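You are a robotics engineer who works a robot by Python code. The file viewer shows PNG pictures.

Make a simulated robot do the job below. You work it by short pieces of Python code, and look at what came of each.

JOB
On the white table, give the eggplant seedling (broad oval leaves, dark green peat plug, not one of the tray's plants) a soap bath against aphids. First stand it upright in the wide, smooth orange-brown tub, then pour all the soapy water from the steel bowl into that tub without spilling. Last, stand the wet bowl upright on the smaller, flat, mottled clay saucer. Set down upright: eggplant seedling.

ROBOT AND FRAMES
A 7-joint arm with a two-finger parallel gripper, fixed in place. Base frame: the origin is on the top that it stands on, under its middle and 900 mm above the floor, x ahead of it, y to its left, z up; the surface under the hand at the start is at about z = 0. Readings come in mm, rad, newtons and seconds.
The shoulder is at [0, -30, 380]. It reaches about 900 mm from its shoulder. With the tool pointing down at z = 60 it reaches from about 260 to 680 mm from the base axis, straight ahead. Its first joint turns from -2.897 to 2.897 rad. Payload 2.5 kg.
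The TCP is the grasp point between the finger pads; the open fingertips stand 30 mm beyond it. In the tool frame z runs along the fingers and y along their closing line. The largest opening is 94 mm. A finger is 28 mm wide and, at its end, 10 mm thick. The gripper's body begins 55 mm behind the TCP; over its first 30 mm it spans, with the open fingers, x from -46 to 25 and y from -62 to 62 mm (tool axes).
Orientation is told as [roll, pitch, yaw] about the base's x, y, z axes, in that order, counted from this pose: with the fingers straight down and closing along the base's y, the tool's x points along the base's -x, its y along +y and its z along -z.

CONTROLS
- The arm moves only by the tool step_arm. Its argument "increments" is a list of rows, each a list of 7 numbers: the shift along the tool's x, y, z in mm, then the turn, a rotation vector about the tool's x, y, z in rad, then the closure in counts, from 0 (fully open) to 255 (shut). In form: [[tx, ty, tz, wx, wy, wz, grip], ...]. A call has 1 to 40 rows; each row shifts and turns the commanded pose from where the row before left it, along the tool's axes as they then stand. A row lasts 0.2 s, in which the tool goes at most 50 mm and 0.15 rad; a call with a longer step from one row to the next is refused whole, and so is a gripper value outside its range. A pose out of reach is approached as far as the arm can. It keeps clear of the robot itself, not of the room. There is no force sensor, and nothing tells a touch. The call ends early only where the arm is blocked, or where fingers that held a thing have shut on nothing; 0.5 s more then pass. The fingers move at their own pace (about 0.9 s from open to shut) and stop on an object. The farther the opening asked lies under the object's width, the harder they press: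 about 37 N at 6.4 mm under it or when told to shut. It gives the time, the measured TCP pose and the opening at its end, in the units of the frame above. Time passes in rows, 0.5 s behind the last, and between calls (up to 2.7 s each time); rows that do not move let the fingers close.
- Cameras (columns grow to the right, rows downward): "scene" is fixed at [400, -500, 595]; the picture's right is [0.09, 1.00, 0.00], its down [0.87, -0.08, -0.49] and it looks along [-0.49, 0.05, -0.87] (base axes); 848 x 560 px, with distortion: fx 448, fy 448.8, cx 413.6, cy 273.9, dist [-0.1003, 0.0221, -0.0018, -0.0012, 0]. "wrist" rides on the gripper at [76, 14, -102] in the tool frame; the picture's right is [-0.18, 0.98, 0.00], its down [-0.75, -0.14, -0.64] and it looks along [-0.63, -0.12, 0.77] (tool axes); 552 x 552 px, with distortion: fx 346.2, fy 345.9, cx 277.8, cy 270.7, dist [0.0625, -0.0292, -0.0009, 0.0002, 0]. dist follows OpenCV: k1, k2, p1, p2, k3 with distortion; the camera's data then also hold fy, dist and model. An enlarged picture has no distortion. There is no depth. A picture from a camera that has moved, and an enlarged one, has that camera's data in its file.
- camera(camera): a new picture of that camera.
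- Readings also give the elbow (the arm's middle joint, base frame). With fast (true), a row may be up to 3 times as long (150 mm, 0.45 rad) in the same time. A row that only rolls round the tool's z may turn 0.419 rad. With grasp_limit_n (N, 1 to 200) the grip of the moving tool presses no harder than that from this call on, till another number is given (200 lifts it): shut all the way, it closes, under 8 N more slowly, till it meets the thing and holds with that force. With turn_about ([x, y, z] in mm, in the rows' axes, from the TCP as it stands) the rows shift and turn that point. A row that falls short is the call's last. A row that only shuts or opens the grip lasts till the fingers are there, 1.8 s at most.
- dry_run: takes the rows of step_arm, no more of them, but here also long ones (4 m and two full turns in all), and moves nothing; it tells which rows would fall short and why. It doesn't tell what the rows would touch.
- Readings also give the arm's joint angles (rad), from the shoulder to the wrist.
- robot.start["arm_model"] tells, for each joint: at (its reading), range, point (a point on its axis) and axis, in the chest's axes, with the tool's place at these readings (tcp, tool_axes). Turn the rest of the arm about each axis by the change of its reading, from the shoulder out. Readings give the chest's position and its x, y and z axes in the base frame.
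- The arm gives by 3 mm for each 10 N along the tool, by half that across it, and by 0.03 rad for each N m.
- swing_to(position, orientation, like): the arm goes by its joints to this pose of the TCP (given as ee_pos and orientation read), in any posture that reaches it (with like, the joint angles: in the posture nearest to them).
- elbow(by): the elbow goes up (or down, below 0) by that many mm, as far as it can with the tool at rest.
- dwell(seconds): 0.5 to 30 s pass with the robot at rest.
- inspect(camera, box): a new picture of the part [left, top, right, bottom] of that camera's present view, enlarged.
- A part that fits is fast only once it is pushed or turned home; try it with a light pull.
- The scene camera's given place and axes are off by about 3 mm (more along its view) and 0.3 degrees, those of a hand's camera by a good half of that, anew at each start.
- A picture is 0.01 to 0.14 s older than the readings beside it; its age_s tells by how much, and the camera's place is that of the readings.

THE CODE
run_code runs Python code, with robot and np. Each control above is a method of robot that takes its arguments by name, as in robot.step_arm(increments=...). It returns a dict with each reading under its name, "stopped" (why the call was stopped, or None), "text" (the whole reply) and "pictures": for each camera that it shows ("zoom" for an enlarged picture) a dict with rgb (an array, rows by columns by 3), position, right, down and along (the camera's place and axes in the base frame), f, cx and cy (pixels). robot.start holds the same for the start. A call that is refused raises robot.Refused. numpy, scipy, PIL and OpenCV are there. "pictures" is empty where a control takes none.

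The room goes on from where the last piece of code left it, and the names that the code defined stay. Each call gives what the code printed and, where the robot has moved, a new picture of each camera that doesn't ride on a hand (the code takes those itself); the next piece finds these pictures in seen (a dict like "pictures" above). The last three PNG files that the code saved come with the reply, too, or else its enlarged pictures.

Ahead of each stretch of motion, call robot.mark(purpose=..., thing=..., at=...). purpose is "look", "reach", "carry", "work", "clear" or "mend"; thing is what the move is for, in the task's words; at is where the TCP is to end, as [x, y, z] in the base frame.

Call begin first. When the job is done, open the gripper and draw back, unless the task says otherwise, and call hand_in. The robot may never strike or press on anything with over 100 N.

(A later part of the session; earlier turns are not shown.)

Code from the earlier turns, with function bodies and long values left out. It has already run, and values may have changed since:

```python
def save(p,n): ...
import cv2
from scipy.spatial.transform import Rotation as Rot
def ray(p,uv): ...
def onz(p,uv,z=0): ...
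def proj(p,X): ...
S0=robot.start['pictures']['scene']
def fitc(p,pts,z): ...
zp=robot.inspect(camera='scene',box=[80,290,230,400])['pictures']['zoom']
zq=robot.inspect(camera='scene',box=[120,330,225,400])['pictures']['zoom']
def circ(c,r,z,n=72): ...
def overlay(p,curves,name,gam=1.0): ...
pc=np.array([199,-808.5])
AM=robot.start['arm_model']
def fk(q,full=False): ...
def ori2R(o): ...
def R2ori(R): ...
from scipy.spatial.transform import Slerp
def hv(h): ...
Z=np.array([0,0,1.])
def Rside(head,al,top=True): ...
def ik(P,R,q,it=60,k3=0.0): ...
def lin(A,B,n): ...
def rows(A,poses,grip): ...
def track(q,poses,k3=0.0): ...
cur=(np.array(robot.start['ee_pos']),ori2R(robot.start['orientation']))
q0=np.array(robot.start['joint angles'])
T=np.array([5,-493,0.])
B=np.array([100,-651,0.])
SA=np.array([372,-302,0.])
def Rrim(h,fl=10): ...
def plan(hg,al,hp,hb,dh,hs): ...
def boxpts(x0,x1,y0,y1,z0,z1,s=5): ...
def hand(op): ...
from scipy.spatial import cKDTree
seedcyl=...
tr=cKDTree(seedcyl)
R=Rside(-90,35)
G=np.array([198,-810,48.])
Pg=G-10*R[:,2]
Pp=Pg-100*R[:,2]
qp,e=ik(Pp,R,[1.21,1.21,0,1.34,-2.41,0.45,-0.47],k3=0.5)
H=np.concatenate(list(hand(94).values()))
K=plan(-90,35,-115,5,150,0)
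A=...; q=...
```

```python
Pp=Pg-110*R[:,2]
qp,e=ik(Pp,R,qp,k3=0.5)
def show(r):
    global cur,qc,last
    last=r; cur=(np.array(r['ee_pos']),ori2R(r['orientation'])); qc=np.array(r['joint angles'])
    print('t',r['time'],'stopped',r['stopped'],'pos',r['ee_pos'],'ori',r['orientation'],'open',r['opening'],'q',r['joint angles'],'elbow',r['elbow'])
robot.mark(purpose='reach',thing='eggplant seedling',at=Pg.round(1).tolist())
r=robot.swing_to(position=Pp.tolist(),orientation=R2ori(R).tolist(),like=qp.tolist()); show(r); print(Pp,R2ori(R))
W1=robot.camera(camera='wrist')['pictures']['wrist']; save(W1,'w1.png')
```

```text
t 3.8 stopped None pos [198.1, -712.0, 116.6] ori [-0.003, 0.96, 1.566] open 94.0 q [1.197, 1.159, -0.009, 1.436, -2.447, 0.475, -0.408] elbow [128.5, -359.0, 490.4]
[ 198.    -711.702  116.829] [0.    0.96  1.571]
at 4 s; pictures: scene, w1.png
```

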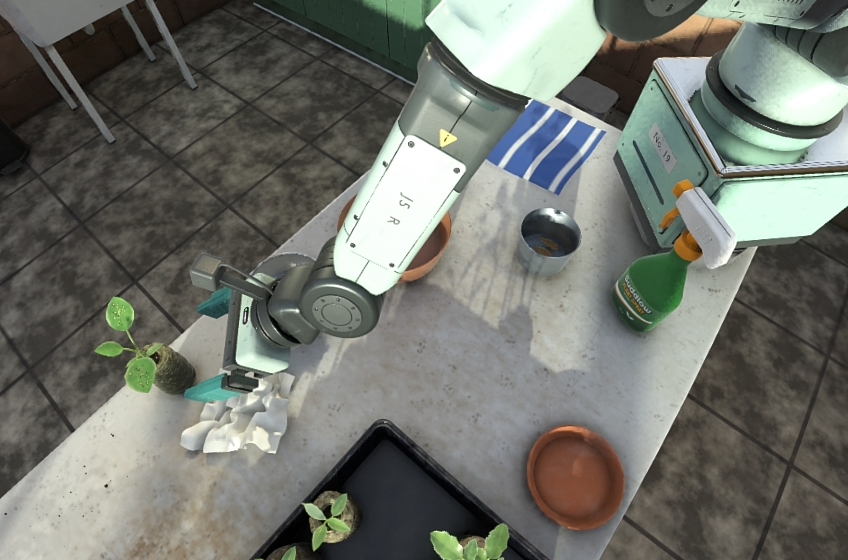

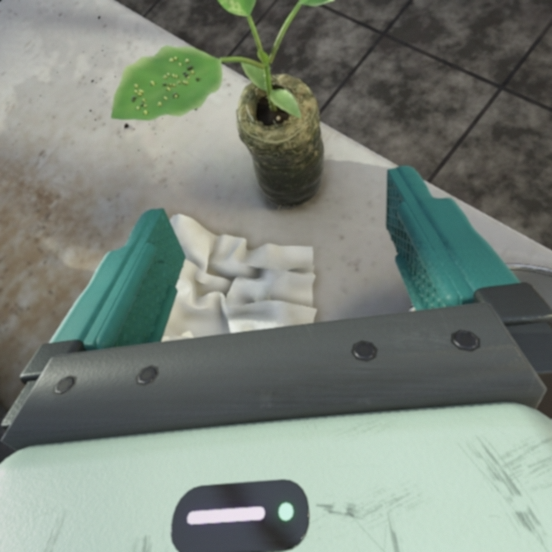

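```python
wz=robot.inspect(camera='wrist',box=[100,0,340,240])['pictures']['zoom']; overlay(wz,[],'a.png',0.7)
wz2=robot.inspect(camera='wrist',box=[205,60,365,220])['pictures']['zoom']; overlay(wz2,[],'b.png',0.7)
overlay(wz2,[circ(pc,25,0),circ(pc,25,65),circ(pc,10,75)],'c.png',0.7)
```

```text
at 4 s; pictures: a.png, b.png, c.png
```

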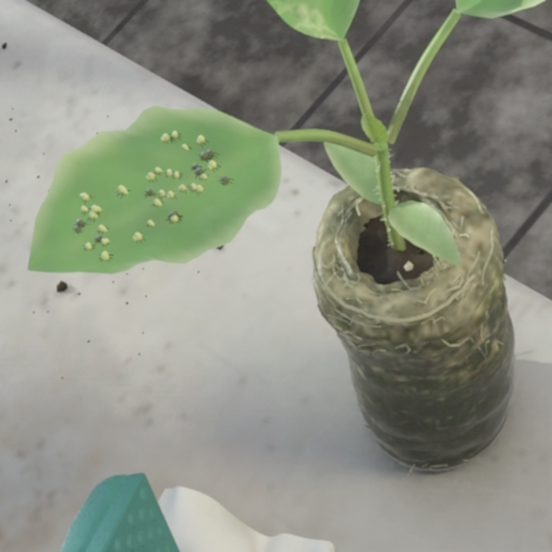

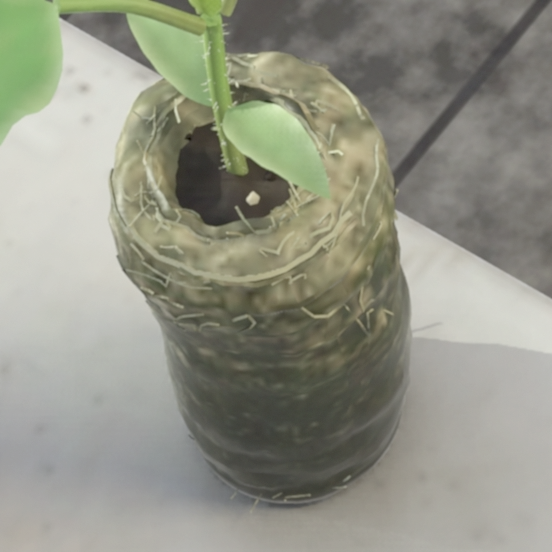

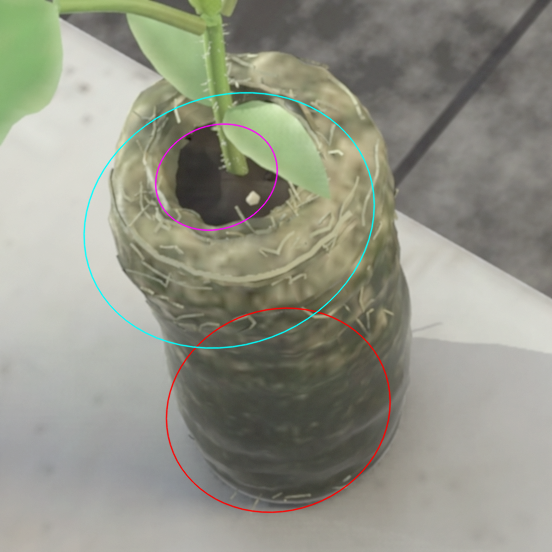

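```python
def tri(*obs):
    A=np.zeros((3,3));b=np.zeros(3);L=[]
    for p,uv in obs:
        d=ray(p,uv)[0]; d/=np.linalg.norm(d); M=np.eye(3)-np.outer(d,d); A+=M; b+=M@p['position']; L.append((M,p['position']))
    X=np.linalg.solve(A,b); return X.round(1),[round(float(np.linalg.norm(M@(X-c))),1) for M,c in L]
print('grain',tri((zq,(306,225)),(wz2,(252,198))))
print('cot tip',tri((zq,(364,118)),(wz2,(329,197))))
print('l2 tip',tri((zq,(235,494)),(wz,(28,269))))
print('l2 base',tri((zq,(146,236)),(wz,(277,137))))
print('l3 base',tri((zq,(38,160)),(wz,(342,40))))
print('l1 base',tri((zq,(72,24)),(wz,(457,12))))
print('node',tri((zq,(152,163)),(wz,(373,128))))
print('crumb',tri((S0,(113,435)),(wz,(62,287))))
print(fitc(wz2,[(215,472),(240,493),(280,504),(320,499),(355,480),(385,450),(402,415)],1))
for z in (65,70,75): print(z,fitc(wz2,[(110,190),(122,130),(150,88),(235,55),(280,52),(330,73),(370,120),(388,165),(115,240)],z))
```

```text
grain (array([ 194.3, -807.3,   68.2]), [1.0, 1.0])
cot tip (array([ 182. , -793.2,   82.4]), [1.1, 1.1])
l2 tip (array([ 257.1, -775. ,  127.2]), [0.7, 0.7])
l2 base (array([ 212.9, -802.3,  117.2]), [0.8, 0.8])
l3 base (array([ 198.7, -821.7,  117.2]), [1.2, 1.2])
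l1 base (array([ 176.2, -821.6,  117.4]), [1.4, 1.4])
node (array([ 195.8, -812.1,  104.9]), [1.2, 1.2])
crumb (array([ 290. , -837.6,   63.9]), [8.1, 8.1])
(array([ 194.837, -807.828]), np.float64(23.45241136923982), np.float64(0.3046052611873493))
65 (array([ 195.451, -817.054]), np.float64(24.213379184112526), np.float64(0.6922588316357584))
70 (array([ 195.1  , -812.844]), np.float64(23.513974817143524), np.float64(0.6722629092892747))
75 (array([ 194.749, -808.634]), np.float64(22.81457045017545), np.float64(0.6522669869427593))
at 4 s; pictures: none, as the robot has not moved
```

```python
def ease(n): 
    t=np.linspace(0,1,n+1)[1:]; return 0.5-0.5*np.cos(np.pi*t)
def seg(A,Bp,n):
    sl=Slerp([0,1],Rot.from_matrix([A[1],Bp[1]]))
    return [(A[0]+(Bp[0]-A[0])*s,sl(min(s,1)).as_matrix()) for s in ease(n)]
G=np.array([195.5,-809,49.]); Pg=G-9*R[:,2]
rw=rows(cur,seg(cur,(Pg,R),9),0)
print(robot.dry_run(increments=rw)['text'])
robot.mark(purpose='reach',thing='eggplant seedling',at=Pg.round(1).tolist())
r=robot.step_arm(increments=rw+[[0,0,0,0,0,0,0],[0,0,0,0,0,0,255]],grasp_limit_n=9); show(r); print(Pg, r['text'])
W2=robot.camera(camera='wrist')['pictures']['wrist']; save(W2,'w2.png')
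zz=robot.inspect(camera='scene',box=[80,280,260,420])['pictures']['zoom']; save(zz,'a.png')
```

```text
every row is in reach
t 9.2 stopped None pos [196.0, -801.4, 53.8] ori [-0.004, 0.958, 1.573] open 53.0 q [1.126, 1.548, -0.361, 0.777, -1.796, 0.12, -0.798] elbow [146.2, -366.9, 354.2]
[ 195.5   -801.628   54.162] time: 9.2
ee_pos: [196.0, -801.4, 53.8]
orientation: [-0.004, 0.958, 1.573]
opening: 53.0
joint angles: [1.126, 1.548, -0.361, 0.777, -1.796, 0.12, -0.798]
elbow: [146.2, -366.9, 354.2]
joints allow a turn about the tool's z of: [5.061, -3.491]
chest position: [-0.5, 0.3, 379.4]
chest axes: [[1.0, 0.0, 0.0], [0.0, 1.0, 0.0], [0.0, 0.0, 1.0]]
at 9 s; pictures: scene, w2.png, a.png
```

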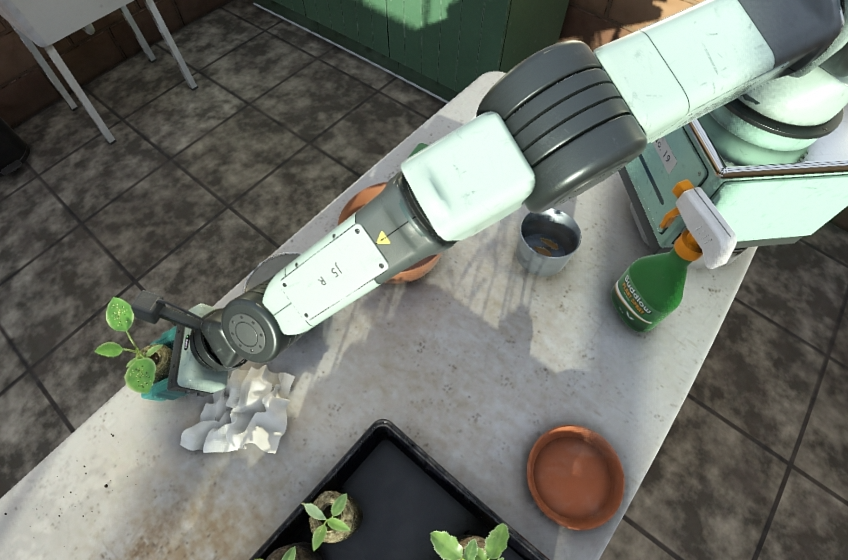

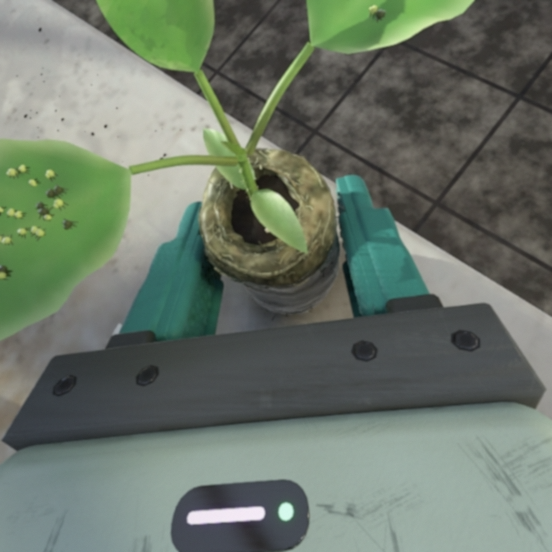

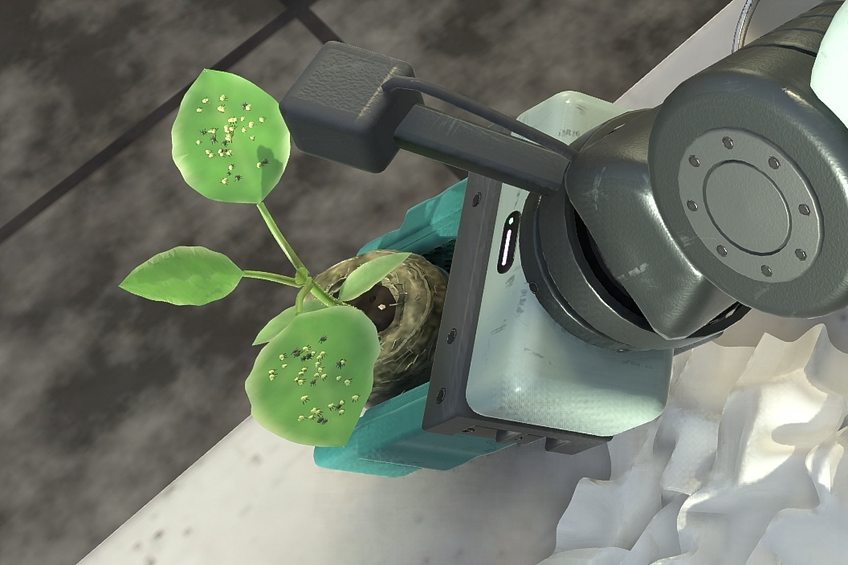

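```python
C0=np.array([196,-809,0.]); grasp=cur
def leaf(b,t,w):
    b=np.array(b,float);t=np.array(t,float); s=np.cross(t-b,Z); s/=np.linalg.norm(s)
    return np.array([b+(t-b)*u+s*v*w*np.sqrt(max(0,u*(1-u)))+4*Z*np.sin(np.pi*u) for u in np.linspace(0,1,12) for v in np.linspace(-1,1,7)])
SEED=np.concatenate([circ((0,0),26.5,z,36) for z in range(0,81,5)]+[leaf((17,7,117),(62,34,127),36),leaf((-19,-13,117),(-60,-31,130),36),leaf((3,-13,117),(11,-38,130),22),leaf((0,0,80),(0,-3,110),4)])
def Rz(a): return Rot.from_rotvec(Z*np.radians(a)).as_matrix()
prof=[(0,48),(4,51),(10,53.5),(17,55),(25,56.7),(33,58),(41,59),(46,60.5),(49,60.5)]
BOWL=np.concatenate([circ((0,0),r_,z) for z,r_ in prof]+[circ((0,0),r_,0,36) for r_ in (10,20,30,40)])
TUB=np.concatenate([circ(T,76+8.5*z/50,z,120) for z in range(0,51,5)]); ttub=cKDTree(TUB)
def Rrim(h,sg=1,fl=10):
    f=np.radians(fl); z=-Z*np.cos(f)-hv(h)*np.sin(f); x=hv(h+90*sg)
    return np.c_[x,np.cross(z,x),z]
def plan2(hp,hb,dh,hs,sg,so=32,lo=38,verb=True):
    M=Rz(hp+90); C=T+so*hv(dh)+3*Z; R2=M@grasp[1]; P2=C+M@(grasp[0]-C0)
    ts=cKDTree(SEED@M.T+C)
    K=[(grasp[0]+75*Z+np.array([0,15,0]),grasp[1]),(P2+75*Z,R2),(P2,R2),(P2-70*R2[:,2],R2),(P2-70*R2[:,2]+np.array([40,0,70]),Rside(hp-20,55))]
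    Rb=Rrim(hb,sg); Pb=B+59*hv(hb)+56*Z
    K+=[(Pb+110*Z+30*hv(hb),Rb),(Pb,Rb),(Pb+70*Z,Rb)]
    print('place: hand-tub',{k:ttub.query(v@R2.T+P2)[0].min().round(0) for k,v in hand(72).items()})
    d=hv(dh); a=np.cross(Z,d); Rc=Rrim(dh-180,sg); rel=-119*d+7*Z; H0=np.concatenate(list(hand(3).values()))
    for th,lz in [(0,120),(20,105),(40,92),(60,80),(80,78),(90,85),(98,98),(50,120),(0,130)]:
        M=Rot.from_rotvec(a*np.radians(th)).as_matrix(); L=T-lo*d+lz*Z
        K.append((L+M@rel,M@Rc)); bw=(BOWL-(60*d+49*Z))@M.T+L
        print(th,'bowl-tub %.0f bowl-seed %.0f hand-seed %.0f'%(ttub.query(bw)[0].min(),ts.query(bw)[0].min(),ts.query(H0@K[-1][1].T+K[-1][0])[0].min()),end=' | ')
    print()
    Rs=Rrim(hs,sg); K+=[(SA+59*hv(hs)+130*Z,Rs),(SA+59*hv(hs)+60*Z,Rs)]
    q=qc;A=cur
    for k in K:
        Q=track(q,lin(A,k,15),0); q=Q[-1,:7]; A=k; print('  ',Q[-1].round(2),fk(q,True)[2][3].round(0))
    print(robot.dry_run(increments=rows(cur,K,255))['text'])
    return K
K=plan2(-135,200,45,235,-1)
K=plan2(-135,200,35,235,-1)
K=plan2(-108,0,140,0,1)
```

```text
place: hand-tub {'f': np.float64(7.0), 'body': np.float64(23.0), 'blk': np.float64(22.0), 'cam': np.float64(101.0), 'wr': np.float64(81.0)}
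0 bowl-tub 21 bowl-seed 35 hand-seed 115 | 20 bowl-tub 17 bowl-seed 43 hand-seed 94 | 40 bowl-tub 14 bowl-seed 44 hand-seed 69 | 60 bowl-tub 16 bowl-seed 43 hand-seed 42 | 80 bowl-tub 29 bowl-seed 41 hand-seed 29 | 90 bowl-tub 42 bowl-seed 32 hand-seed 29 | 98 bowl-tub 59 bowl-seed 26 hand-seed 27 | 50 bowl-tub 48 bowl-seed 35 hand-seed 87 | 0 bowl-tub 31 bowl-seed 32 hand-seed 120 | 
   [ 1.14  1.3  -0.23  1.05 -2.09  0.18 -0.66  0.  ] [ 142. -363.  442.]
   [ 1.09  0.91 -0.04  2.23 -1.91  0.92  0.01  0.  ] [ 144. -306.  574.]
   [ 1.09  1.13 -0.03  2.11 -1.98  0.97  0.14  0.  ] [ 159. -338.  501.]
   [ 1.    1.01  0.03  2.23 -1.83  1.01  0.11  0.  ] [ 180. -306.  541.]
   [ 1.2   0.74  0.24  2.09 -1.17  0.85 -0.41  0.  ] [ 107. -280.  626.]
   [ 1.73  1.24  0.38  0.81 -0.21  1.2  -0.28  0.  ] [ -45. -384.  467.]
   [ 1.69  1.4   0.36  0.8  -0.23  1.03 -0.26  0.  ] [ -29. -395.  406.]
   [ 1.7   1.26  0.38  0.88 -0.22  1.09 -0.24  0.  ] [ -34. -387.  458.]
   [ 2.01  1.15  0.43  1.18 -0.35  1.04 -0.8   0.  ] [-133. -351.  499.]
   [ 1.87  0.92  0.25  1.54 -0.53  0.62 -0.52  0.  ] [ -83. -331.  574.]
   [ 1.37  0.81 -0.3   1.83 -0.8   0.22  0.    0.  ] [  47. -314.  607.]
   [ 0.67  1.17 -1.04  2.05 -0.62 -0.16  0.34  0.  ] [ 250. -268.  506.]
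   [ 0.33  1.59 -1.23  2.15 -0.31 -0.17  0.47  0.  ] [ 334. -181.  360.]
   [ 0.2   1.77 -1.26  2.17 -0.21 -0.07  0.54  0.  ] [ 342. -134.  296.]
   [ 0.1   1.89 -1.28  2.17 -0.16  0.03  0.59  0.  ] [ 338. -101.  254.]
   [ 0.99  0.82 -0.71  1.96 -0.82  0.08  0.19  0.  ] [ 137. -283.  608.]
   [ 2.    1.12  0.42  1.18 -0.33  1.05 -0.81  0.  ] [-131. -349.  506.]
   [ 1.15  0.86  0.42  1.85 -0.29  0.53  0.01  0.  ] [ 137. -297.  591.]
   [ 1.1   1.02  0.35  1.8  -0.33  0.42  0.02  0.  ] [ 161. -318.  541.]
every row is in reach
place: hand-tub {'f': np.float64(5.0), 'body': np.float64(23.0), 'blk': np.float64(22.0), 'cam': np.float64(101.0), 'wr': np.float64(80.0)}
0 bowl-tub 21 bowl-seed 31 hand-seed 108 | 20 bowl-tub 17 bowl-seed 38 hand-seed 89 | 40 bowl-tub 13 bowl-seed 44 hand-seed 65 | 60 bowl-tub 16 bowl-seed 43 hand-seed 42 | 80 bowl-tub 28 bowl-seed 35 hand-seed 27 | 90 bowl-tub 42 bowl-seed 27 hand-seed 29 | 98 bowl-tub 59 bowl-seed 21 hand-seed 26 | 50 bowl-tub 48 bowl-seed 29 hand-seed 87 | 0 bowl-tub 31 bowl-seed 29 hand-seed 114 | 
   [ 1.14  1.3  -0.23  1.05 -2.09  0.18 -0.66  0.  ] [ 142. -363.  442.]
   [ 1.08  0.91 -0.05  2.21 -1.89  0.92 -0.    0.  ] [ 146. -306.  573.]
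   [ 1.08  1.13 -0.04  2.1  -1.96  0.95  0.12  0.  ] [ 161. -337.  501.]
   [ 0.99  1.01  0.03  2.21 -1.81  1.    0.09  0.  ] [ 182. -305.  541.]
   [ 1.19  0.74  0.23  2.07 -1.16  0.85 -0.43  0.  ] [ 109. -281.  625.]
   [ 1.73  1.23  0.38  0.81 -0.21  1.2  -0.29  0.  ] [ -44. -384.  467.]
   [ 1.68  1.4   0.36  0.8  -0.22  1.03 -0.27  0.  ] [ -29. -395.  406.]
   [ 1.7   1.26  0.37  0.88 -0.21  1.09 -0.24  0.  ] [ -33. -387.  458.]
   [ 2.06  1.09  0.41  1.3  -0.3   0.95 -0.68  0.  ] [-147. -337.  518.]
   [ 1.86  0.88  0.19  1.6  -0.49  0.6  -0.39  0.  ] [ -81. -325.  583.]
   [ 1.36  0.8  -0.32  1.85 -0.76  0.29  0.12  0.  ] [  49. -314.  608.]
   [ 0.72  1.1  -0.95  2.01 -0.77  0.05  0.55  0.  ] [ 233. -273.  526.]
   [ 0.38  1.47 -1.16  2.07 -0.61  0.09  0.75  0.  ] [ 326. -197.  400.]
   [ 0.27  1.61 -1.18  2.07 -0.55  0.2   0.82  0.  ] [ 342. -159.  350.]
   [ 0.2   1.7  -1.19  2.06 -0.53  0.31  0.86  0.  ] [ 347. -134.  319.]
   [ 1.03  0.8  -0.65  1.95 -0.81  0.23  0.3   0.  ] [ 127. -284.  612.]
   [ 2.04  1.07  0.37  1.3  -0.26  0.96 -0.7   0.  ] [-141. -336.  526.]
   [ 1.13  0.86  0.4   1.85 -0.26  0.53 -0.02  0.  ] [ 140. -295.  592.]
   [ 1.09  1.02  0.34  1.8  -0.3   0.41 -0.01  0.  ] [ 163. -316.  542.]
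every row is in reach
place: hand-tub {'f': np.float64(0.0), 'body': np.float64(18.0), 'blk': np.float64(7.0), 'cam': np.float64(101.0), 'wr': np.float64(61.0)}
0 bowl-tub 21 bowl-seed 29 hand-seed 108 | 20 bowl-tub 17 bowl-seed 36 hand-seed 89 | 40 bowl-tub 14 bowl-seed 42 hand-seed 66 | 60 bowl-tub 16 bowl-seed 43 hand-seed 44 | 80 bowl-tub 29 bowl-seed 32 hand-seed 25 | 90 bowl-tub 42 bowl-seed 24 hand-seed 24 | 98 bowl-tub 59 bowl-seed 18 hand-seed 24 | 50 bowl-tub 48 bowl-seed 26 hand-seed 89 | 0 bowl-tub 31 bowl-seed 27 hand-seed 114 | 
   [ 1.14  1.3  -0.23  1.05 -2.09  0.18 -0.66  0.  ] [ 142. -363.  442.]
   [ 1.53  0.91  0.08  2.45 -2.75  1.18  0.03  0.  ] [  17. -341.  574.]
   [ 1.52  1.16  0.07  2.32 -2.78  1.3   0.08  0.  ] [  19. -379.  492.]
   [ 1.48  1.08  0.12  2.53 -2.7   1.43  0.12  0.  ] [  36. -368.  519.]
   [ 1.44  0.64  0.27  2.43 -1.94  0.72 -0.24  0.  ] [  42. -274.  651.]
   [ 1.35  1.22  0.33  0.84 -0.51  1.22  0.56  0.  ] [  89. -373.  474.]
   [ 1.38  1.39  0.3   0.82 -0.54  1.06  0.55  0.  ] [  79. -387.  412.]
   [ 1.4   1.24  0.32  0.91 -0.53  1.12  0.55  0.  ] [  73. -380.  463.]
   [ 1.43  1.09  0.22  1.22 -0.35  1.01  1.16  0.  ] [  54. -367.  515.]
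   [ 1.63  0.92  0.35  1.56 -0.29  0.57  1.07  0.  ] [  -6. -342.  572.]
   [ 1.97  0.89  0.61  1.84 -0.26  0.19  0.88  0.  ] [ -99. -317.  587.]
   [ 2.39  1.08  0.94  2.03 -0.39 -0.08  0.7   0.  ] [-224. -279.  531.]
   [ 2.75  1.48  1.16  2.12 -0.65 -0.09  0.54  0.  ] [-325. -202.  397.]
   [ 2.91  1.75  1.26  2.13 -0.77  0.03  0.45  0.  ] [-341. -146.  304.]
   [ 3.03  1.97  1.34  2.13 -0.81  0.17  0.36  0.  ] [-328. -104.  231.]
   [ 2.22  0.89  0.84  1.95 -0.32  0.1   0.84  0.  ] [-160. -285.  590.]
   [ 1.46  1.08  0.26  1.22 -0.39  1.03  1.19  0.  ] [  47. -366.  520.]
   [ 0.79  0.97  0.4   1.56 -0.55  0.88  1.44  0.  ] [ 236. -248.  557.]
   [ 0.76  1.11  0.35  1.51 -0.59  0.79  1.47  0.  ] [ 258. -256.  509.]
every row is in reach
at 9 s; pictures: scene
```

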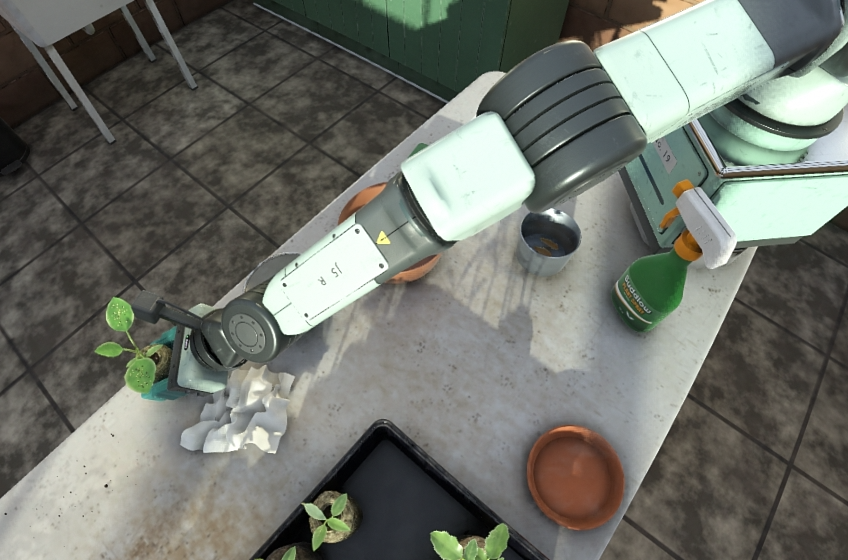

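```python
from scipy.interpolate import BSpline
def spline(keys,n,wrot=150):
    # clamped B-spline through first/last key, others are control points
    Rb=keys[0][1]; X=np.array([np.r_[p,wrot*Rot.from_matrix(r@Rb.T).as_rotvec()] for p,r in keys])
    k=min(2,len(keys)-1); t=np.r_[[0]*k,np.linspace(0,1,len(keys)-k+1),[1]*k]
    sp=BSpline(t,X,k); u=np.linspace(0,1,1001); Y=sp(u); s=np.r_[0,np.cumsum(np.linalg.norm(np.diff(Y,axis=0),axis=1))]
    Y=sp(np.interp(ease(n)*s[-1],s,u))
    return [(y[:3],Rot.from_rotvec(y[3:]/wrot).as_matrix()@Rb) for y in Y]
def lims(rw):
    a=np.array(rw); return np.linalg.norm(a[:,:3],axis=1).max().round(1),np.linalg.norm(a[:,3:6],axis=1).max().round(3)
hp=-135; dh=45
M=Rz(hp+90); C=T+28*hv(dh)+3*Z; R2=M@grasp[1]; P2=C+M@(grasp[0]-C0)
ps=spline([cur,(cur[0]+np.array([0,5,95]),cur[1]),((cur[0]+P2)/2+100*Z,Rz(-24)@cur[1]),(P2+80*Z,R2)],20)
rw=rows(cur,ps,255); print(lims(rw),robot.dry_run(increments=rw)['text'])
off=grasp[1].T@(C0-grasp[0])
Q=track(qc,ps)
for (p,r_),q in zip(ps,Q): print((p+r_@off).round(0),q.round(2))
```

```text
(np.float64(33.5), np.float64(0.073)) every row is in reach
[ 196. -809.    3.] [ 1.12  1.54 -0.37  0.78 -1.77  0.11 -0.82  0.  ]
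[ 196. -808.   11.] [ 1.12  1.52 -0.36  0.81 -1.83  0.12 -0.78  0.  ]
[ 195. -806.   24.] [ 1.12  1.47 -0.33  0.86 -1.91  0.13 -0.72  0.  ]
[ 193. -802.   42.] [ 1.13  1.41 -0.29  0.94 -1.98  0.16 -0.68  0.  ]
[ 189. -792.   62.] [ 1.13  1.33 -0.25  1.04 -2.04  0.2  -0.65  0.  ]
[ 181. -776.   81.] [ 1.13  1.24 -0.22  1.17 -2.09  0.25 -0.61  0.  ]
[ 169. -753.   93.] [ 1.12  1.16 -0.2   1.31 -2.1   0.33 -0.56  0.  ]
[ 154. -726.   98.] [ 1.11  1.1  -0.19  1.44 -2.1   0.41 -0.5   0.  ]
[ 139. -697.   99.] [ 1.09  1.05 -0.18  1.56 -2.09  0.49 -0.45  0.  ]
[ 123. -667.   98.] [ 1.08  1.01 -0.17  1.68 -2.07  0.56 -0.39  0.  ]
[ 108. -637.   97.] [ 1.06  0.98 -0.17  1.78 -2.05  0.62 -0.33  0.  ]
[  93. -607.   95.] [ 1.05  0.96 -0.16  1.87 -2.02  0.67 -0.27  0.  ]
[  78. -579.   93.] [ 1.04  0.94 -0.16  1.95 -2.    0.72 -0.21  0.  ]
[  65. -553.   91.] [ 1.03  0.92 -0.15  2.03 -1.98  0.76 -0.16  0.  ]
[  54. -530.   89.] [ 1.03  0.91 -0.15  2.09 -1.95  0.79 -0.11  0.  ]
[  44. -510.   87.] [ 1.02  0.91 -0.14  2.14 -1.94  0.82 -0.06  0.  ]
[  35. -494.   85.] [ 1.02  0.9  -0.14  2.18 -1.92  0.84 -0.02  0.  ]
[  30. -483.   84.] [ 1.02  0.9  -0.13  2.21 -1.91  0.85  0.    0.  ]
[  26. -476.   83.] [ 1.02  0.9  -0.13  2.22 -1.91  0.85  0.02  0.  ]
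[  25. -473.   83.] [ 1.02  0.9  -0.13  2.23 -1.91  0.86  0.03  0.  ]
at 9 s; pictures: scene
```

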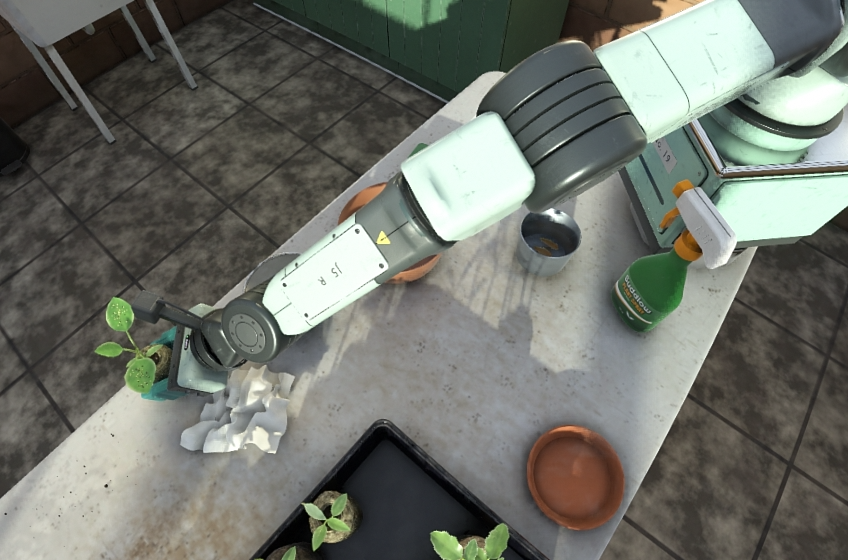

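```python
robot.mark(purpose='carry',thing='eggplant seedling',at=P2.round(1).tolist())
r=robot.step_arm(increments=rw); show(r); print(ps[-1][0],R2ori(R2))
W3=robot.camera(camera='wrist')['pictures']['wrist']; save(W3,'w3.png')
overlay(W3,[circ(T,84.5,50),circ(T,71.5,3),circ(B,60.5,49)],'a.png')
```

```text
t 12.1 stopped stopped in row 10: the held thing left the tool; the commanded pose is now the measured one pos [136.4, -679.8, 152.1] ori [0.003, 0.961, 1.27] open 34.4 q [1.072, 1.044, -0.197, 1.602, -2.07, 0.506, -0.424] elbow [154.8, -327.4, 530.6]
[  30.173 -467.827  136.8  ] [-0.004  0.958  0.788]
at 12 s; pictures: scene, w3.png, a.png
```

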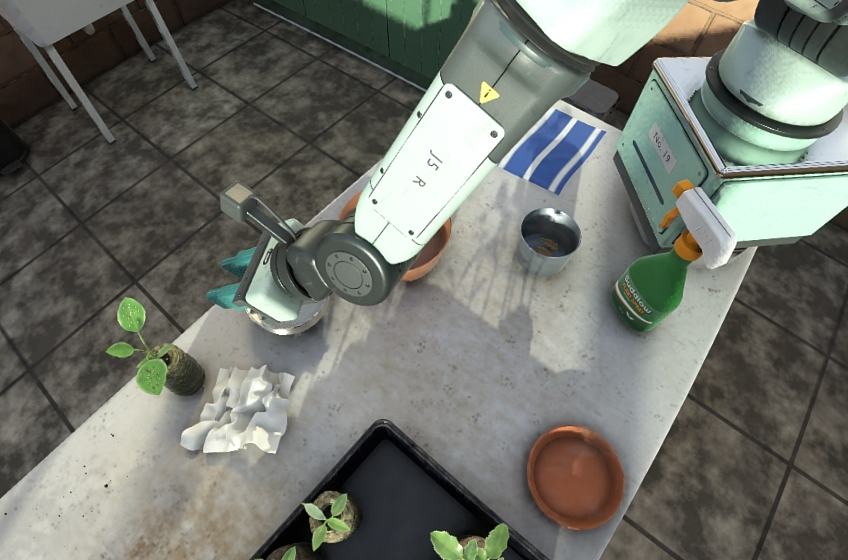

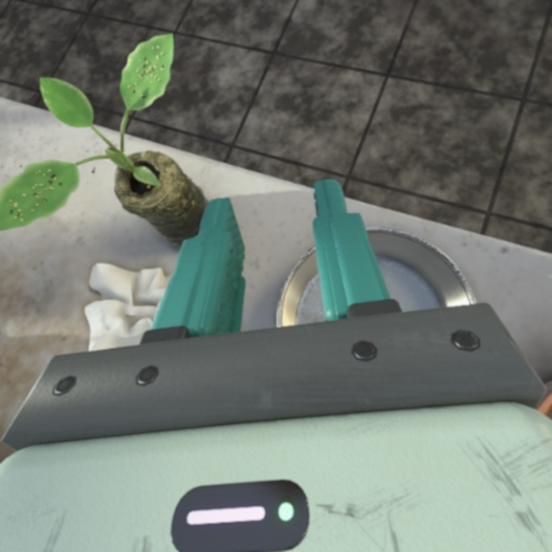

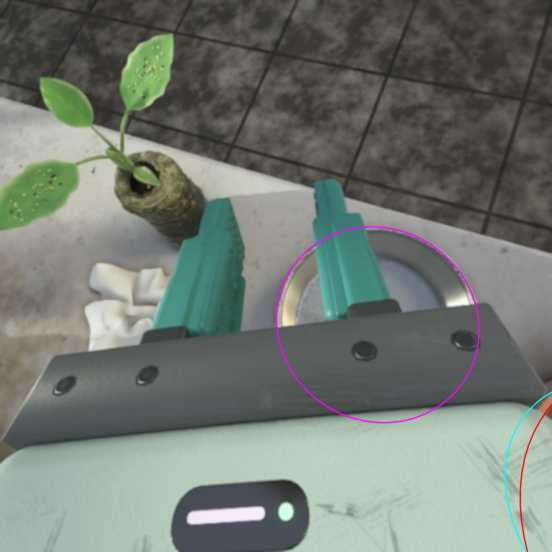

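```python
print(last['text'])
c_=robot.camera(camera='wrist'); print({k:v for k,v in c_.items() if k!='pictures'})
zq2=robot.inspect(camera='scene',box=[90,290,255,400])['pictures']['zoom']; overlay(zq2,[],'a.png',0.7)
wz3=robot.inspect(camera='wrist',box=[95,130,225,260])['pictures']['zoom']; overlay(wz3,[],'b.png',0.7)
W3=c_['pictures']['wrist']; save(W3,'c.png')
```

```text
time: 12.1
ee_pos: [136.4, -679.8, 152.1]
orientation: [0.003, 0.961, 1.27]
opening: 34.4
joint angles: [1.072, 1.044, -0.197, 1.602, -2.07, 0.506, -0.424]
elbow: [154.8, -327.4, 530.6]
joints allow a turn about the tool's z of: [4.538, -3.84]
chest position: [-0.5, 0.3, 379.4]
chest axes: [[1.0, 0.0, 0.0], [0.0, 1.0, 0.0], [0.0, 0.0, 1.0]]
stopped in row 10: the held thing left the tool; the commanded pose is now the measured one
{'stopped': None, 'text': 'taken', 'taken': ''}
at 14 s; pictures: a.png, b.png, c.png
```

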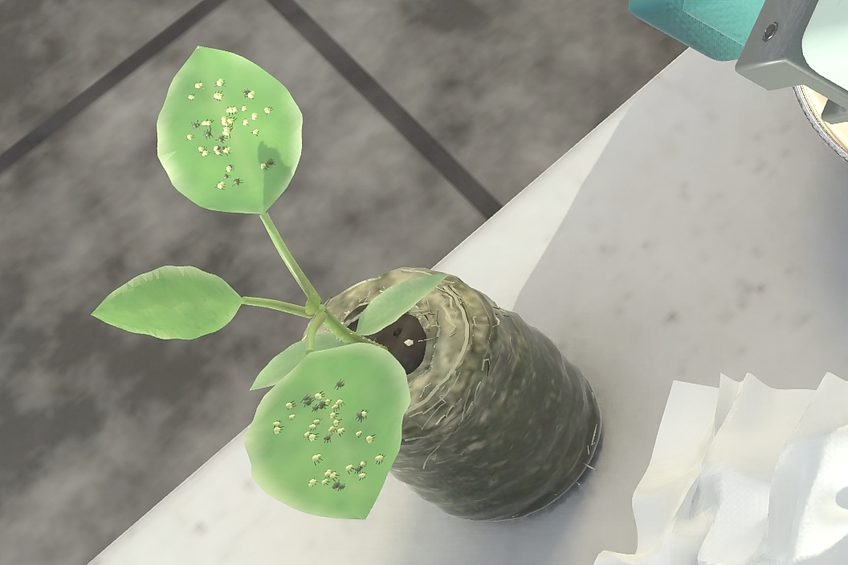

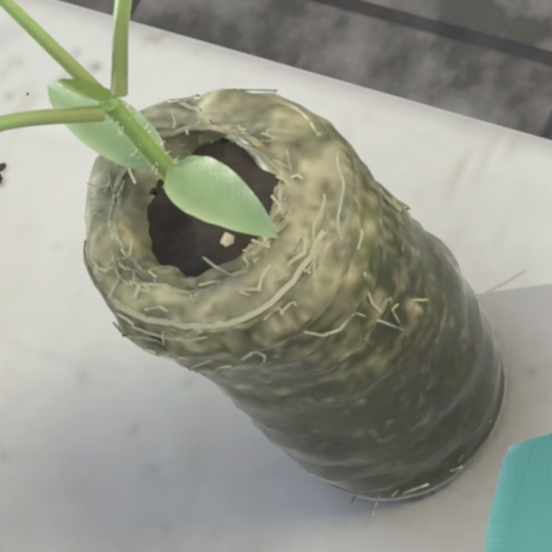

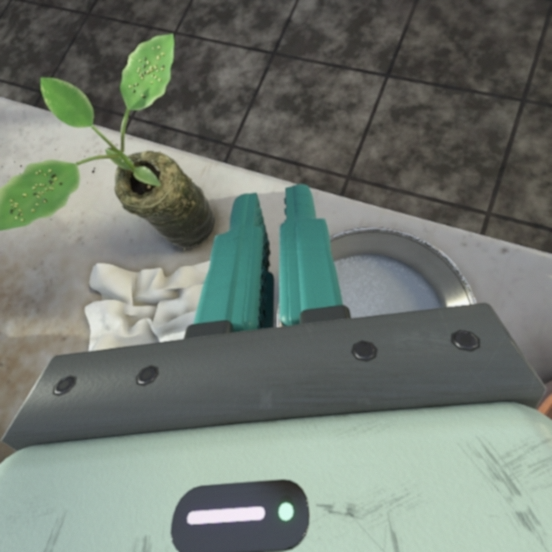

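```python
print('grain',tri((zq2,(409,342)),(wz3,(227,239))), 'scene only',onz(zq2,(409,342),68.2),onz(zq,(306,225),68.2),onz(zz,(381,306),68.2))
print('cot tip',tri((zq2,(447,276)),(wz3,(277,237))))
print('l2 base',tri((zq2,(309,352)),(W3,(76,164))))
print('l1 tip',tri((zq2,(198,46)),(W3,(172,34))))
print('l3 tip',tri((zq2,(91,314)),(W3,(41,78))))
print(fitc(wz3,[(345,490),(380,501),(420,496),(455,478),(487,442),(503,405),(506,375)],1))
cn=(198,-795)
overlay(wz3,[circ(cn,25,0),circ(cn,25,25),circ(cn,25,50),circ(cn,25,70)],'a.png',0.7)
def rect(pose,y,z0=-20,z1=30): return np.array([[-14,y,z0],[14,y,z0],[14,y,z1],[-14,y,z1],[-14,y,z0]])@pose[1].T+pose[0]
W2b=dict(W2); W2b['rgb']=cv2.resize(W2['rgb'][120:360,150:420],None,fx=3,fy=3,interpolation=cv2.INTER_CUBIC)
W2b.update(f=W2['f']*3,fy=W2['fy']*3,cx=(W2['cx']-150)*3+1,cy=(W2['cy']-120)*3+1)
overlay(W2b,[rect(grasp,26.5),rect(grasp,-26.5),circ(C0,25,0),circ(C0,25,49),circ(C0,23,75)],'b.png',0.7)
overlay(W2b,[],'c.png',0.7)
```

```text
grain (array([ 198.2, -791.1,   70.8]), [0.4, 0.4]) scene only [[ 197.406 -792.026   68.2  ]] [[ 194.951 -806.249   68.2  ]] [[ 195.293 -806.538   68.2  ]]
cot tip (array([ 186.5, -776.9,   84.7]), [0.4, 0.4])
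l2 base (array([ 216.8, -787.5,  118.2]), [0.2, 0.2])
l1 tip (array([ 139. , -823.4,  131.8]), [0.6, 0.6])
l3 tip (array([ 210.7, -826.9,  138.3]), [0.2, 0.2])
(array([ 197.029, -792.334]), np.float64(22.808281034139263), np.float64(0.18302946703428616))
at 14 s; pictures: a.png, b.png, c.png
```

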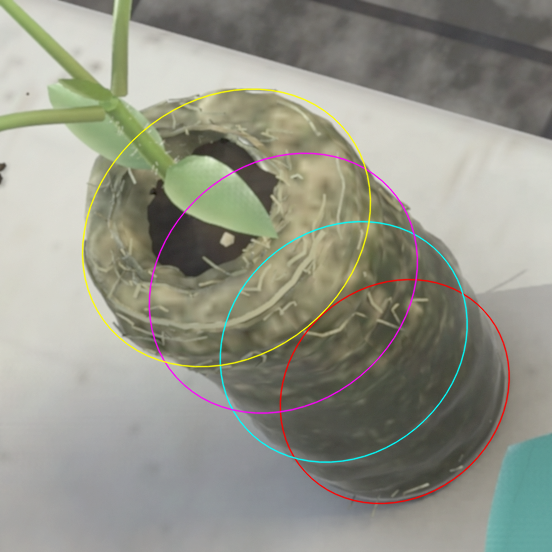

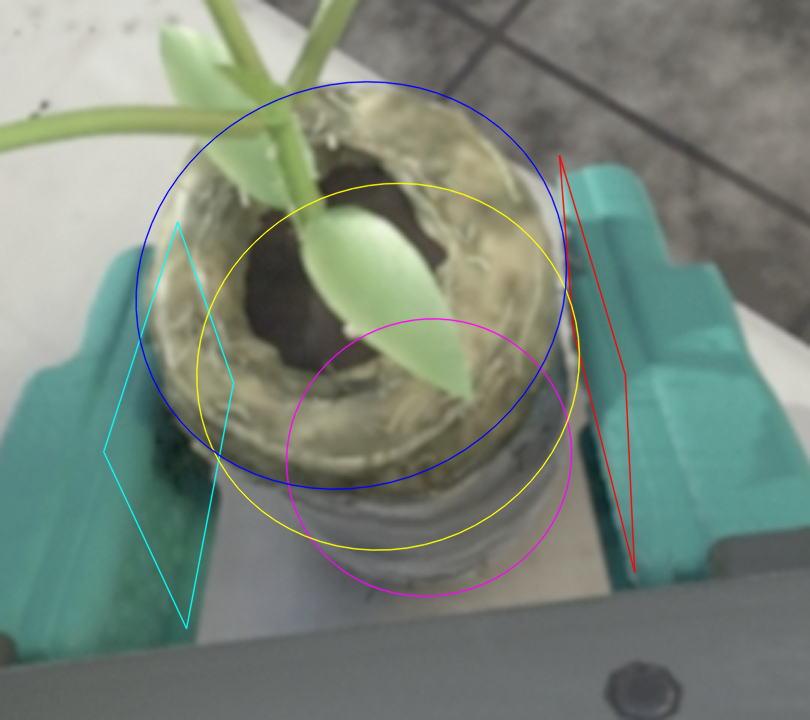

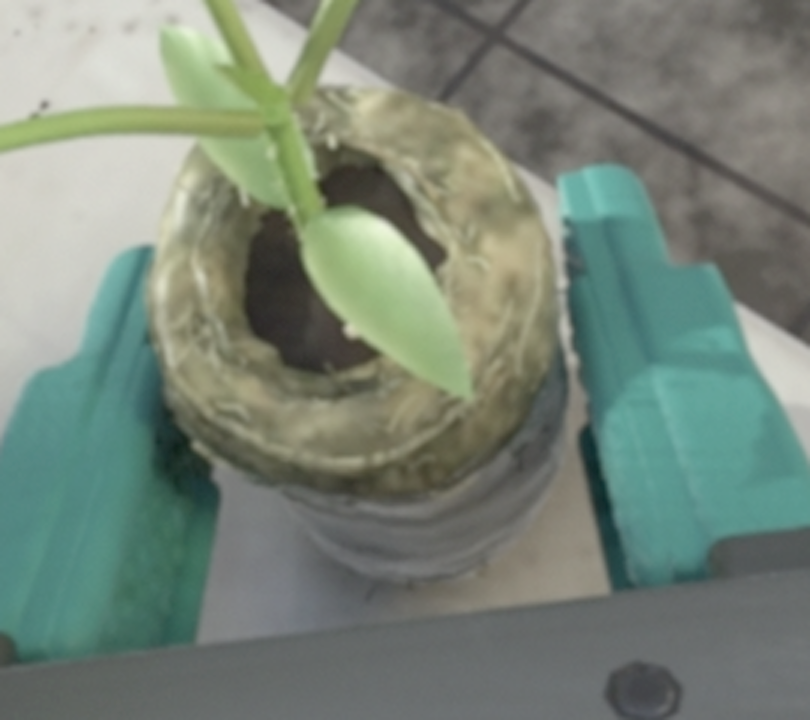

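```python
robot.mark(purpose='mend',thing='eggplant seedling',at=[198,-790,48])
r=robot.dwell(seconds=0.5); show(r)
C0=np.array([197.7,-793.5,0.])
SEED=np.concatenate([circ((0,0),25,z,36) for z in range(0,81,5)]+[leaf((18,6,118),(62,34,128),36),leaf((-19,-13,117),(-59,-30,132),36),leaf((3,-13,117),(13,-34,138),22),leaf((0,0,80),(0,-3,110),4),leaf((0,0,80),(-12,17,85),10)])
ts=cKDTree(SEED+C0)
R=Rside(-90,35); G=C0+44*Z; Pg=G-4*R[:,2]
ps=spline([cur,(Pg-105*R[:,2],R),(Pg-60*R[:,2],R),(Pg,R)],14)
for p,r_ in ps: print(p.round(0),{k:float(ts.query(v@r_.T+p)[0].min().round(0)) for k,v in hand(94).items()}, min((v@r_.T+p)[:,2].min() for k,v in hand(94).items() if k!='f').round(0))
zpp=robot.inspect(camera='scene',box=[165,355,315,460])['pictures']['zoom']; save(zpp,'a.png')
wp=robot.inspect(camera='wrist',box=[75,235,215,375])['pictures']['zoom']; save(wp,'b.png')
wf=robot.inspect(camera='wrist',box=[185,170,365,350])['pictures']['zoom']; save(wf,'c.png')
```

```text
t 14.3 stopped None pos [136.5, -679.8, 152.2] ori [0.004, 0.961, 1.274] open 0.2 q [1.07, 1.045, -0.197, 1.602, -2.07, 0.506, -0.426] elbow [154.8, -327.4, 530.6]
[ 138. -680.  151.] {'f': 56.0, 'body': 116.0, 'blk': 143.0, 'cam': 176.0, 'wr': 169.0} 145.0
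[ 143. -682.  148.] {'f': 50.0, 'body': 113.0, 'blk': 140.0, 'cam': 171.0, 'wr': 166.0} 141.0
[ 150. -686.  142.] {'f': 42.0, 'body': 108.0, 'blk': 135.0, 'cam': 164.0, 'wr': 162.0} 136.0
[ 160. -690.  134.] {'f': 32.0, 'body': 101.0, 'blk': 129.0, 'cam': 153.0, 'wr': 157.0} 128.0
[ 171. -696.  125.] {'f': 24.0, 'body': 93.0, 'blk': 121.0, 'cam': 140.0, 'wr': 150.0} 118.0
[ 183. -703.  114.] {'f': 25.0, 'body': 84.0, 'blk': 113.0, 'cam': 125.0, 'wr': 140.0} 108.0
[ 194. -714.  101.] {'f': 30.0, 'body': 73.0, 'blk': 103.0, 'cam': 108.0, 'wr': 126.0} 95.0
[ 198. -730.   89.] {'f': 32.0, 'body': 55.0, 'blk': 91.0, 'cam': 88.0, 'wr': 107.0} 83.0
[ 198. -746.   77.] {'f': 24.0, 'body': 37.0, 'blk': 81.0, 'cam': 69.0, 'wr': 87.0} 71.0
[ 198. -761.   67.] {'f': 22.0, 'body': 25.0, 'blk': 67.0, 'cam': 53.0, 'wr': 69.0} 61.0
[ 198. -773.   58.] {'f': 22.0, 'body': 21.0, 'blk': 55.0, 'cam': 40.0, 'wr': 54.0} 52.0
[ 198. -783.   52.] {'f': 22.0, 'body': 21.0, 'blk': 45.0, 'cam': 30.0, 'wr': 43.0} 46.0
[ 198. -788.   48.] {'f': 22.0, 'body': 20.0, 'blk': 40.0, 'cam': 25.0, 'wr': 36.0} 42.0
[ 198. -790.   46.] {'f': 22.0, 'body': 18.0, 'blk': 38.0, 'cam': 23.0, 'wr': 34.0} 40.0
at 14 s; pictures: scene, a.png, b.png, c.png
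```

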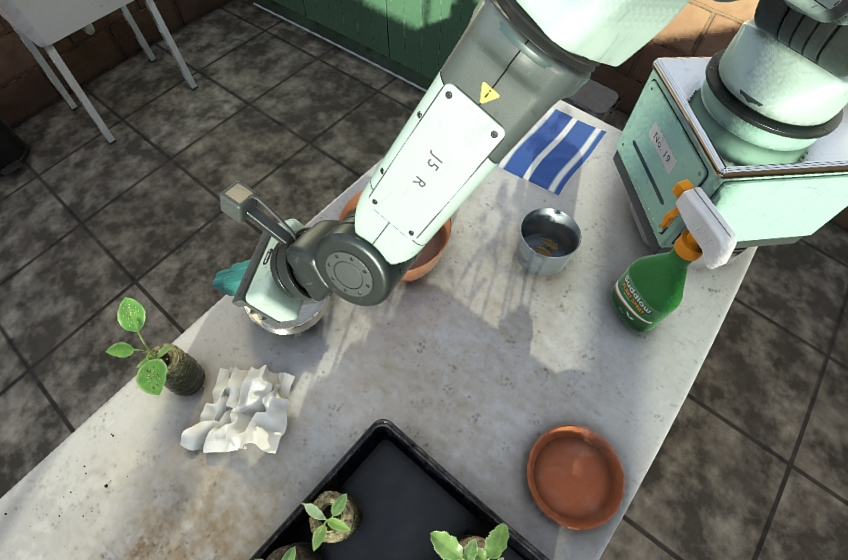

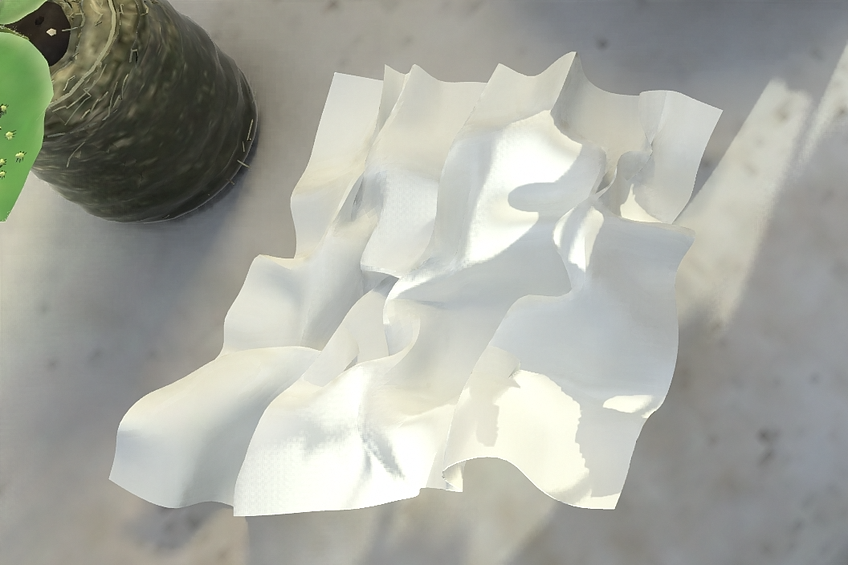

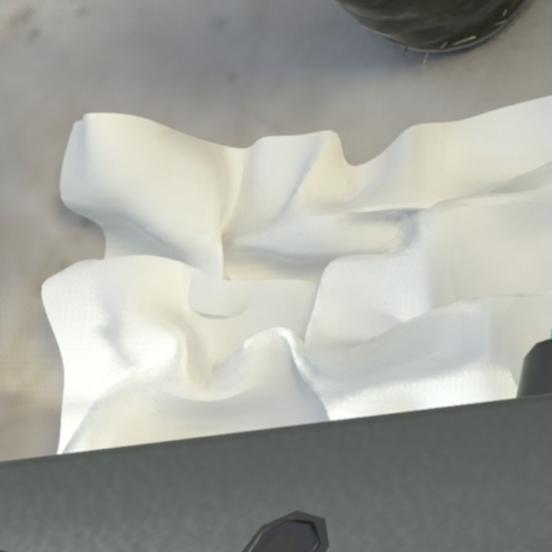

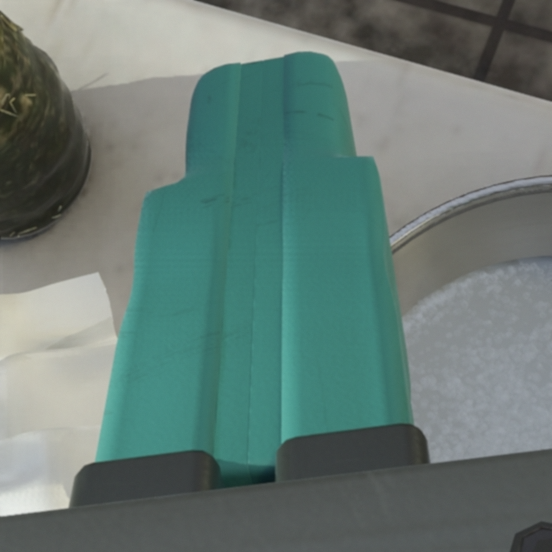

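```python
G=C0+47*Z; Pg=G-5*R[:,2]
ps=spline([cur,(Pg-105*R[:,2],R),(Pg-60*R[:,2],R),(Pg,R)],17)
rw=rows(cur,ps,0); print(lims(rw),robot.dry_run(increments=rw)['text'])
robot.mark(purpose='mend',thing='eggplant seedling',at=Pg.round(1).tolist())
r=robot.step_arm(increments=rw,grasp_limit_n=200); show(r); print(Pg)
r=robot.step_arm(increments=[[0,0,0,0,0,0,255]],grasp_limit_n=18); show(r)
r=robot.dwell(seconds=0.6); show(r)
W4=robot.camera(camera='wrist')['pictures']['wrist']; save(W4,'w4.png')
w4z=robot.inspect(camera='wrist',box=[160,130,400,370])['pictures']['zoom']; overlay(w4z,[],'a.png',0.7)
```

```text
(np.float64(17.0), np.float64(0.049)) every row is in reach
t 18.2 stopped None pos [198.7, -789.5, 51.7] ori [0.003, 0.959, 1.569] open 93.8 q [1.101, 1.518, -0.354, 0.86, -2.035, 0.155, -0.55] elbow [152.3, -365.4, 363.7]
[ 197.7   -789.404   49.868]
t 20.7 stopped None pos [197.3, -789.8, 51.4] ori [0.003, 0.959, 1.569] open 50.3 q [1.105, 1.517, -0.346, 0.864, -2.047, 0.159, -0.545] elbow [154.4, -366.5, 364.9]
t 21.3 stopped None pos [197.3, -789.8, 51.4] ori [0.001, 0.959, 1.567] open 49.7 q [1.105, 1.517, -0.347, 0.864, -2.047, 0.159, -0.545] elbow [154.4, -366.5, 364.9]
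at 21 s; pictures: scene, w4.png, a.png
```

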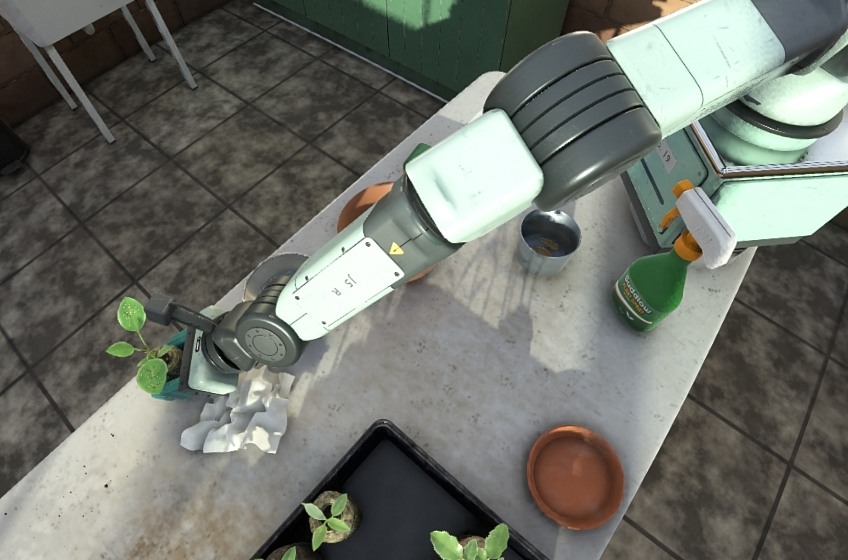

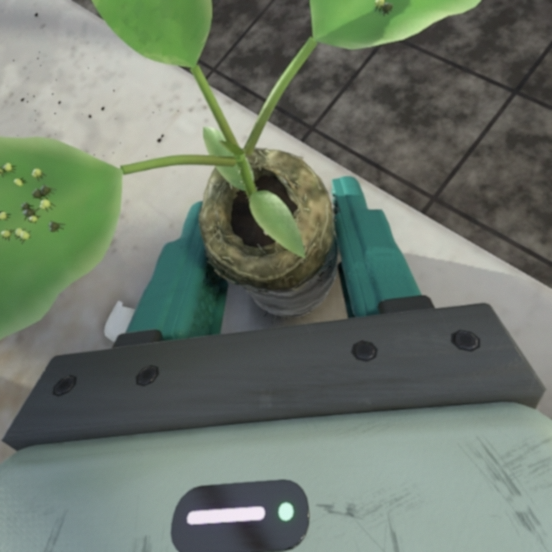

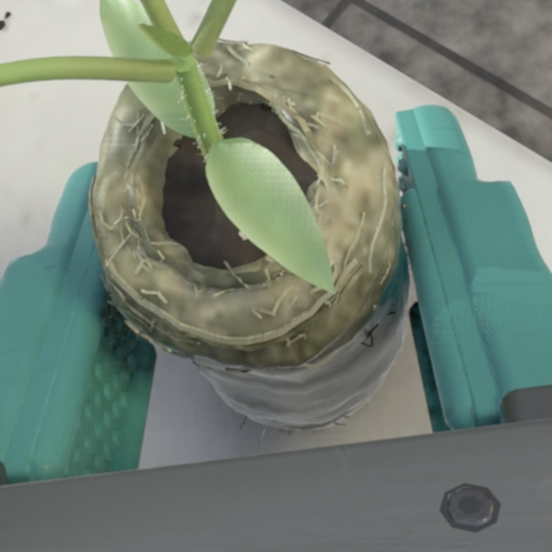

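```python
grasp=cur
M=Rz(hp+90); C=T+28*hv(dh)+3*Z; R2=M@grasp[1]; P2=C+M@(grasp[0]-C0)
robot.mark(purpose='carry',thing='eggplant seedling',at=P2.round(1).tolist())
r=robot.step_arm(increments=rows(cur,seg(cur,(cur[0]+20*Z,cur[1]),4),255)); show(r)
w5z=robot.inspect(camera='wrist',box=[160,130,400,370])['pictures']['zoom']; overlay(w5z,[],'a.png',0.7)
zq3=robot.inspect(camera='scene',box=[90,290,255,400])['pictures']['zoom']; overlay(zq3,[],'b.png',0.7)
```

```text
t 22.3 stopped None pos [197.5, -789.8, 70.4] ori [0.001, 0.959, 1.567] open 49.2 q [1.101, 1.463, -0.337, 0.915, -2.068, 0.157, -0.541] elbow [152.9, -363.4, 383.9]
at 22 s; pictures: scene, a.png, b.png
```

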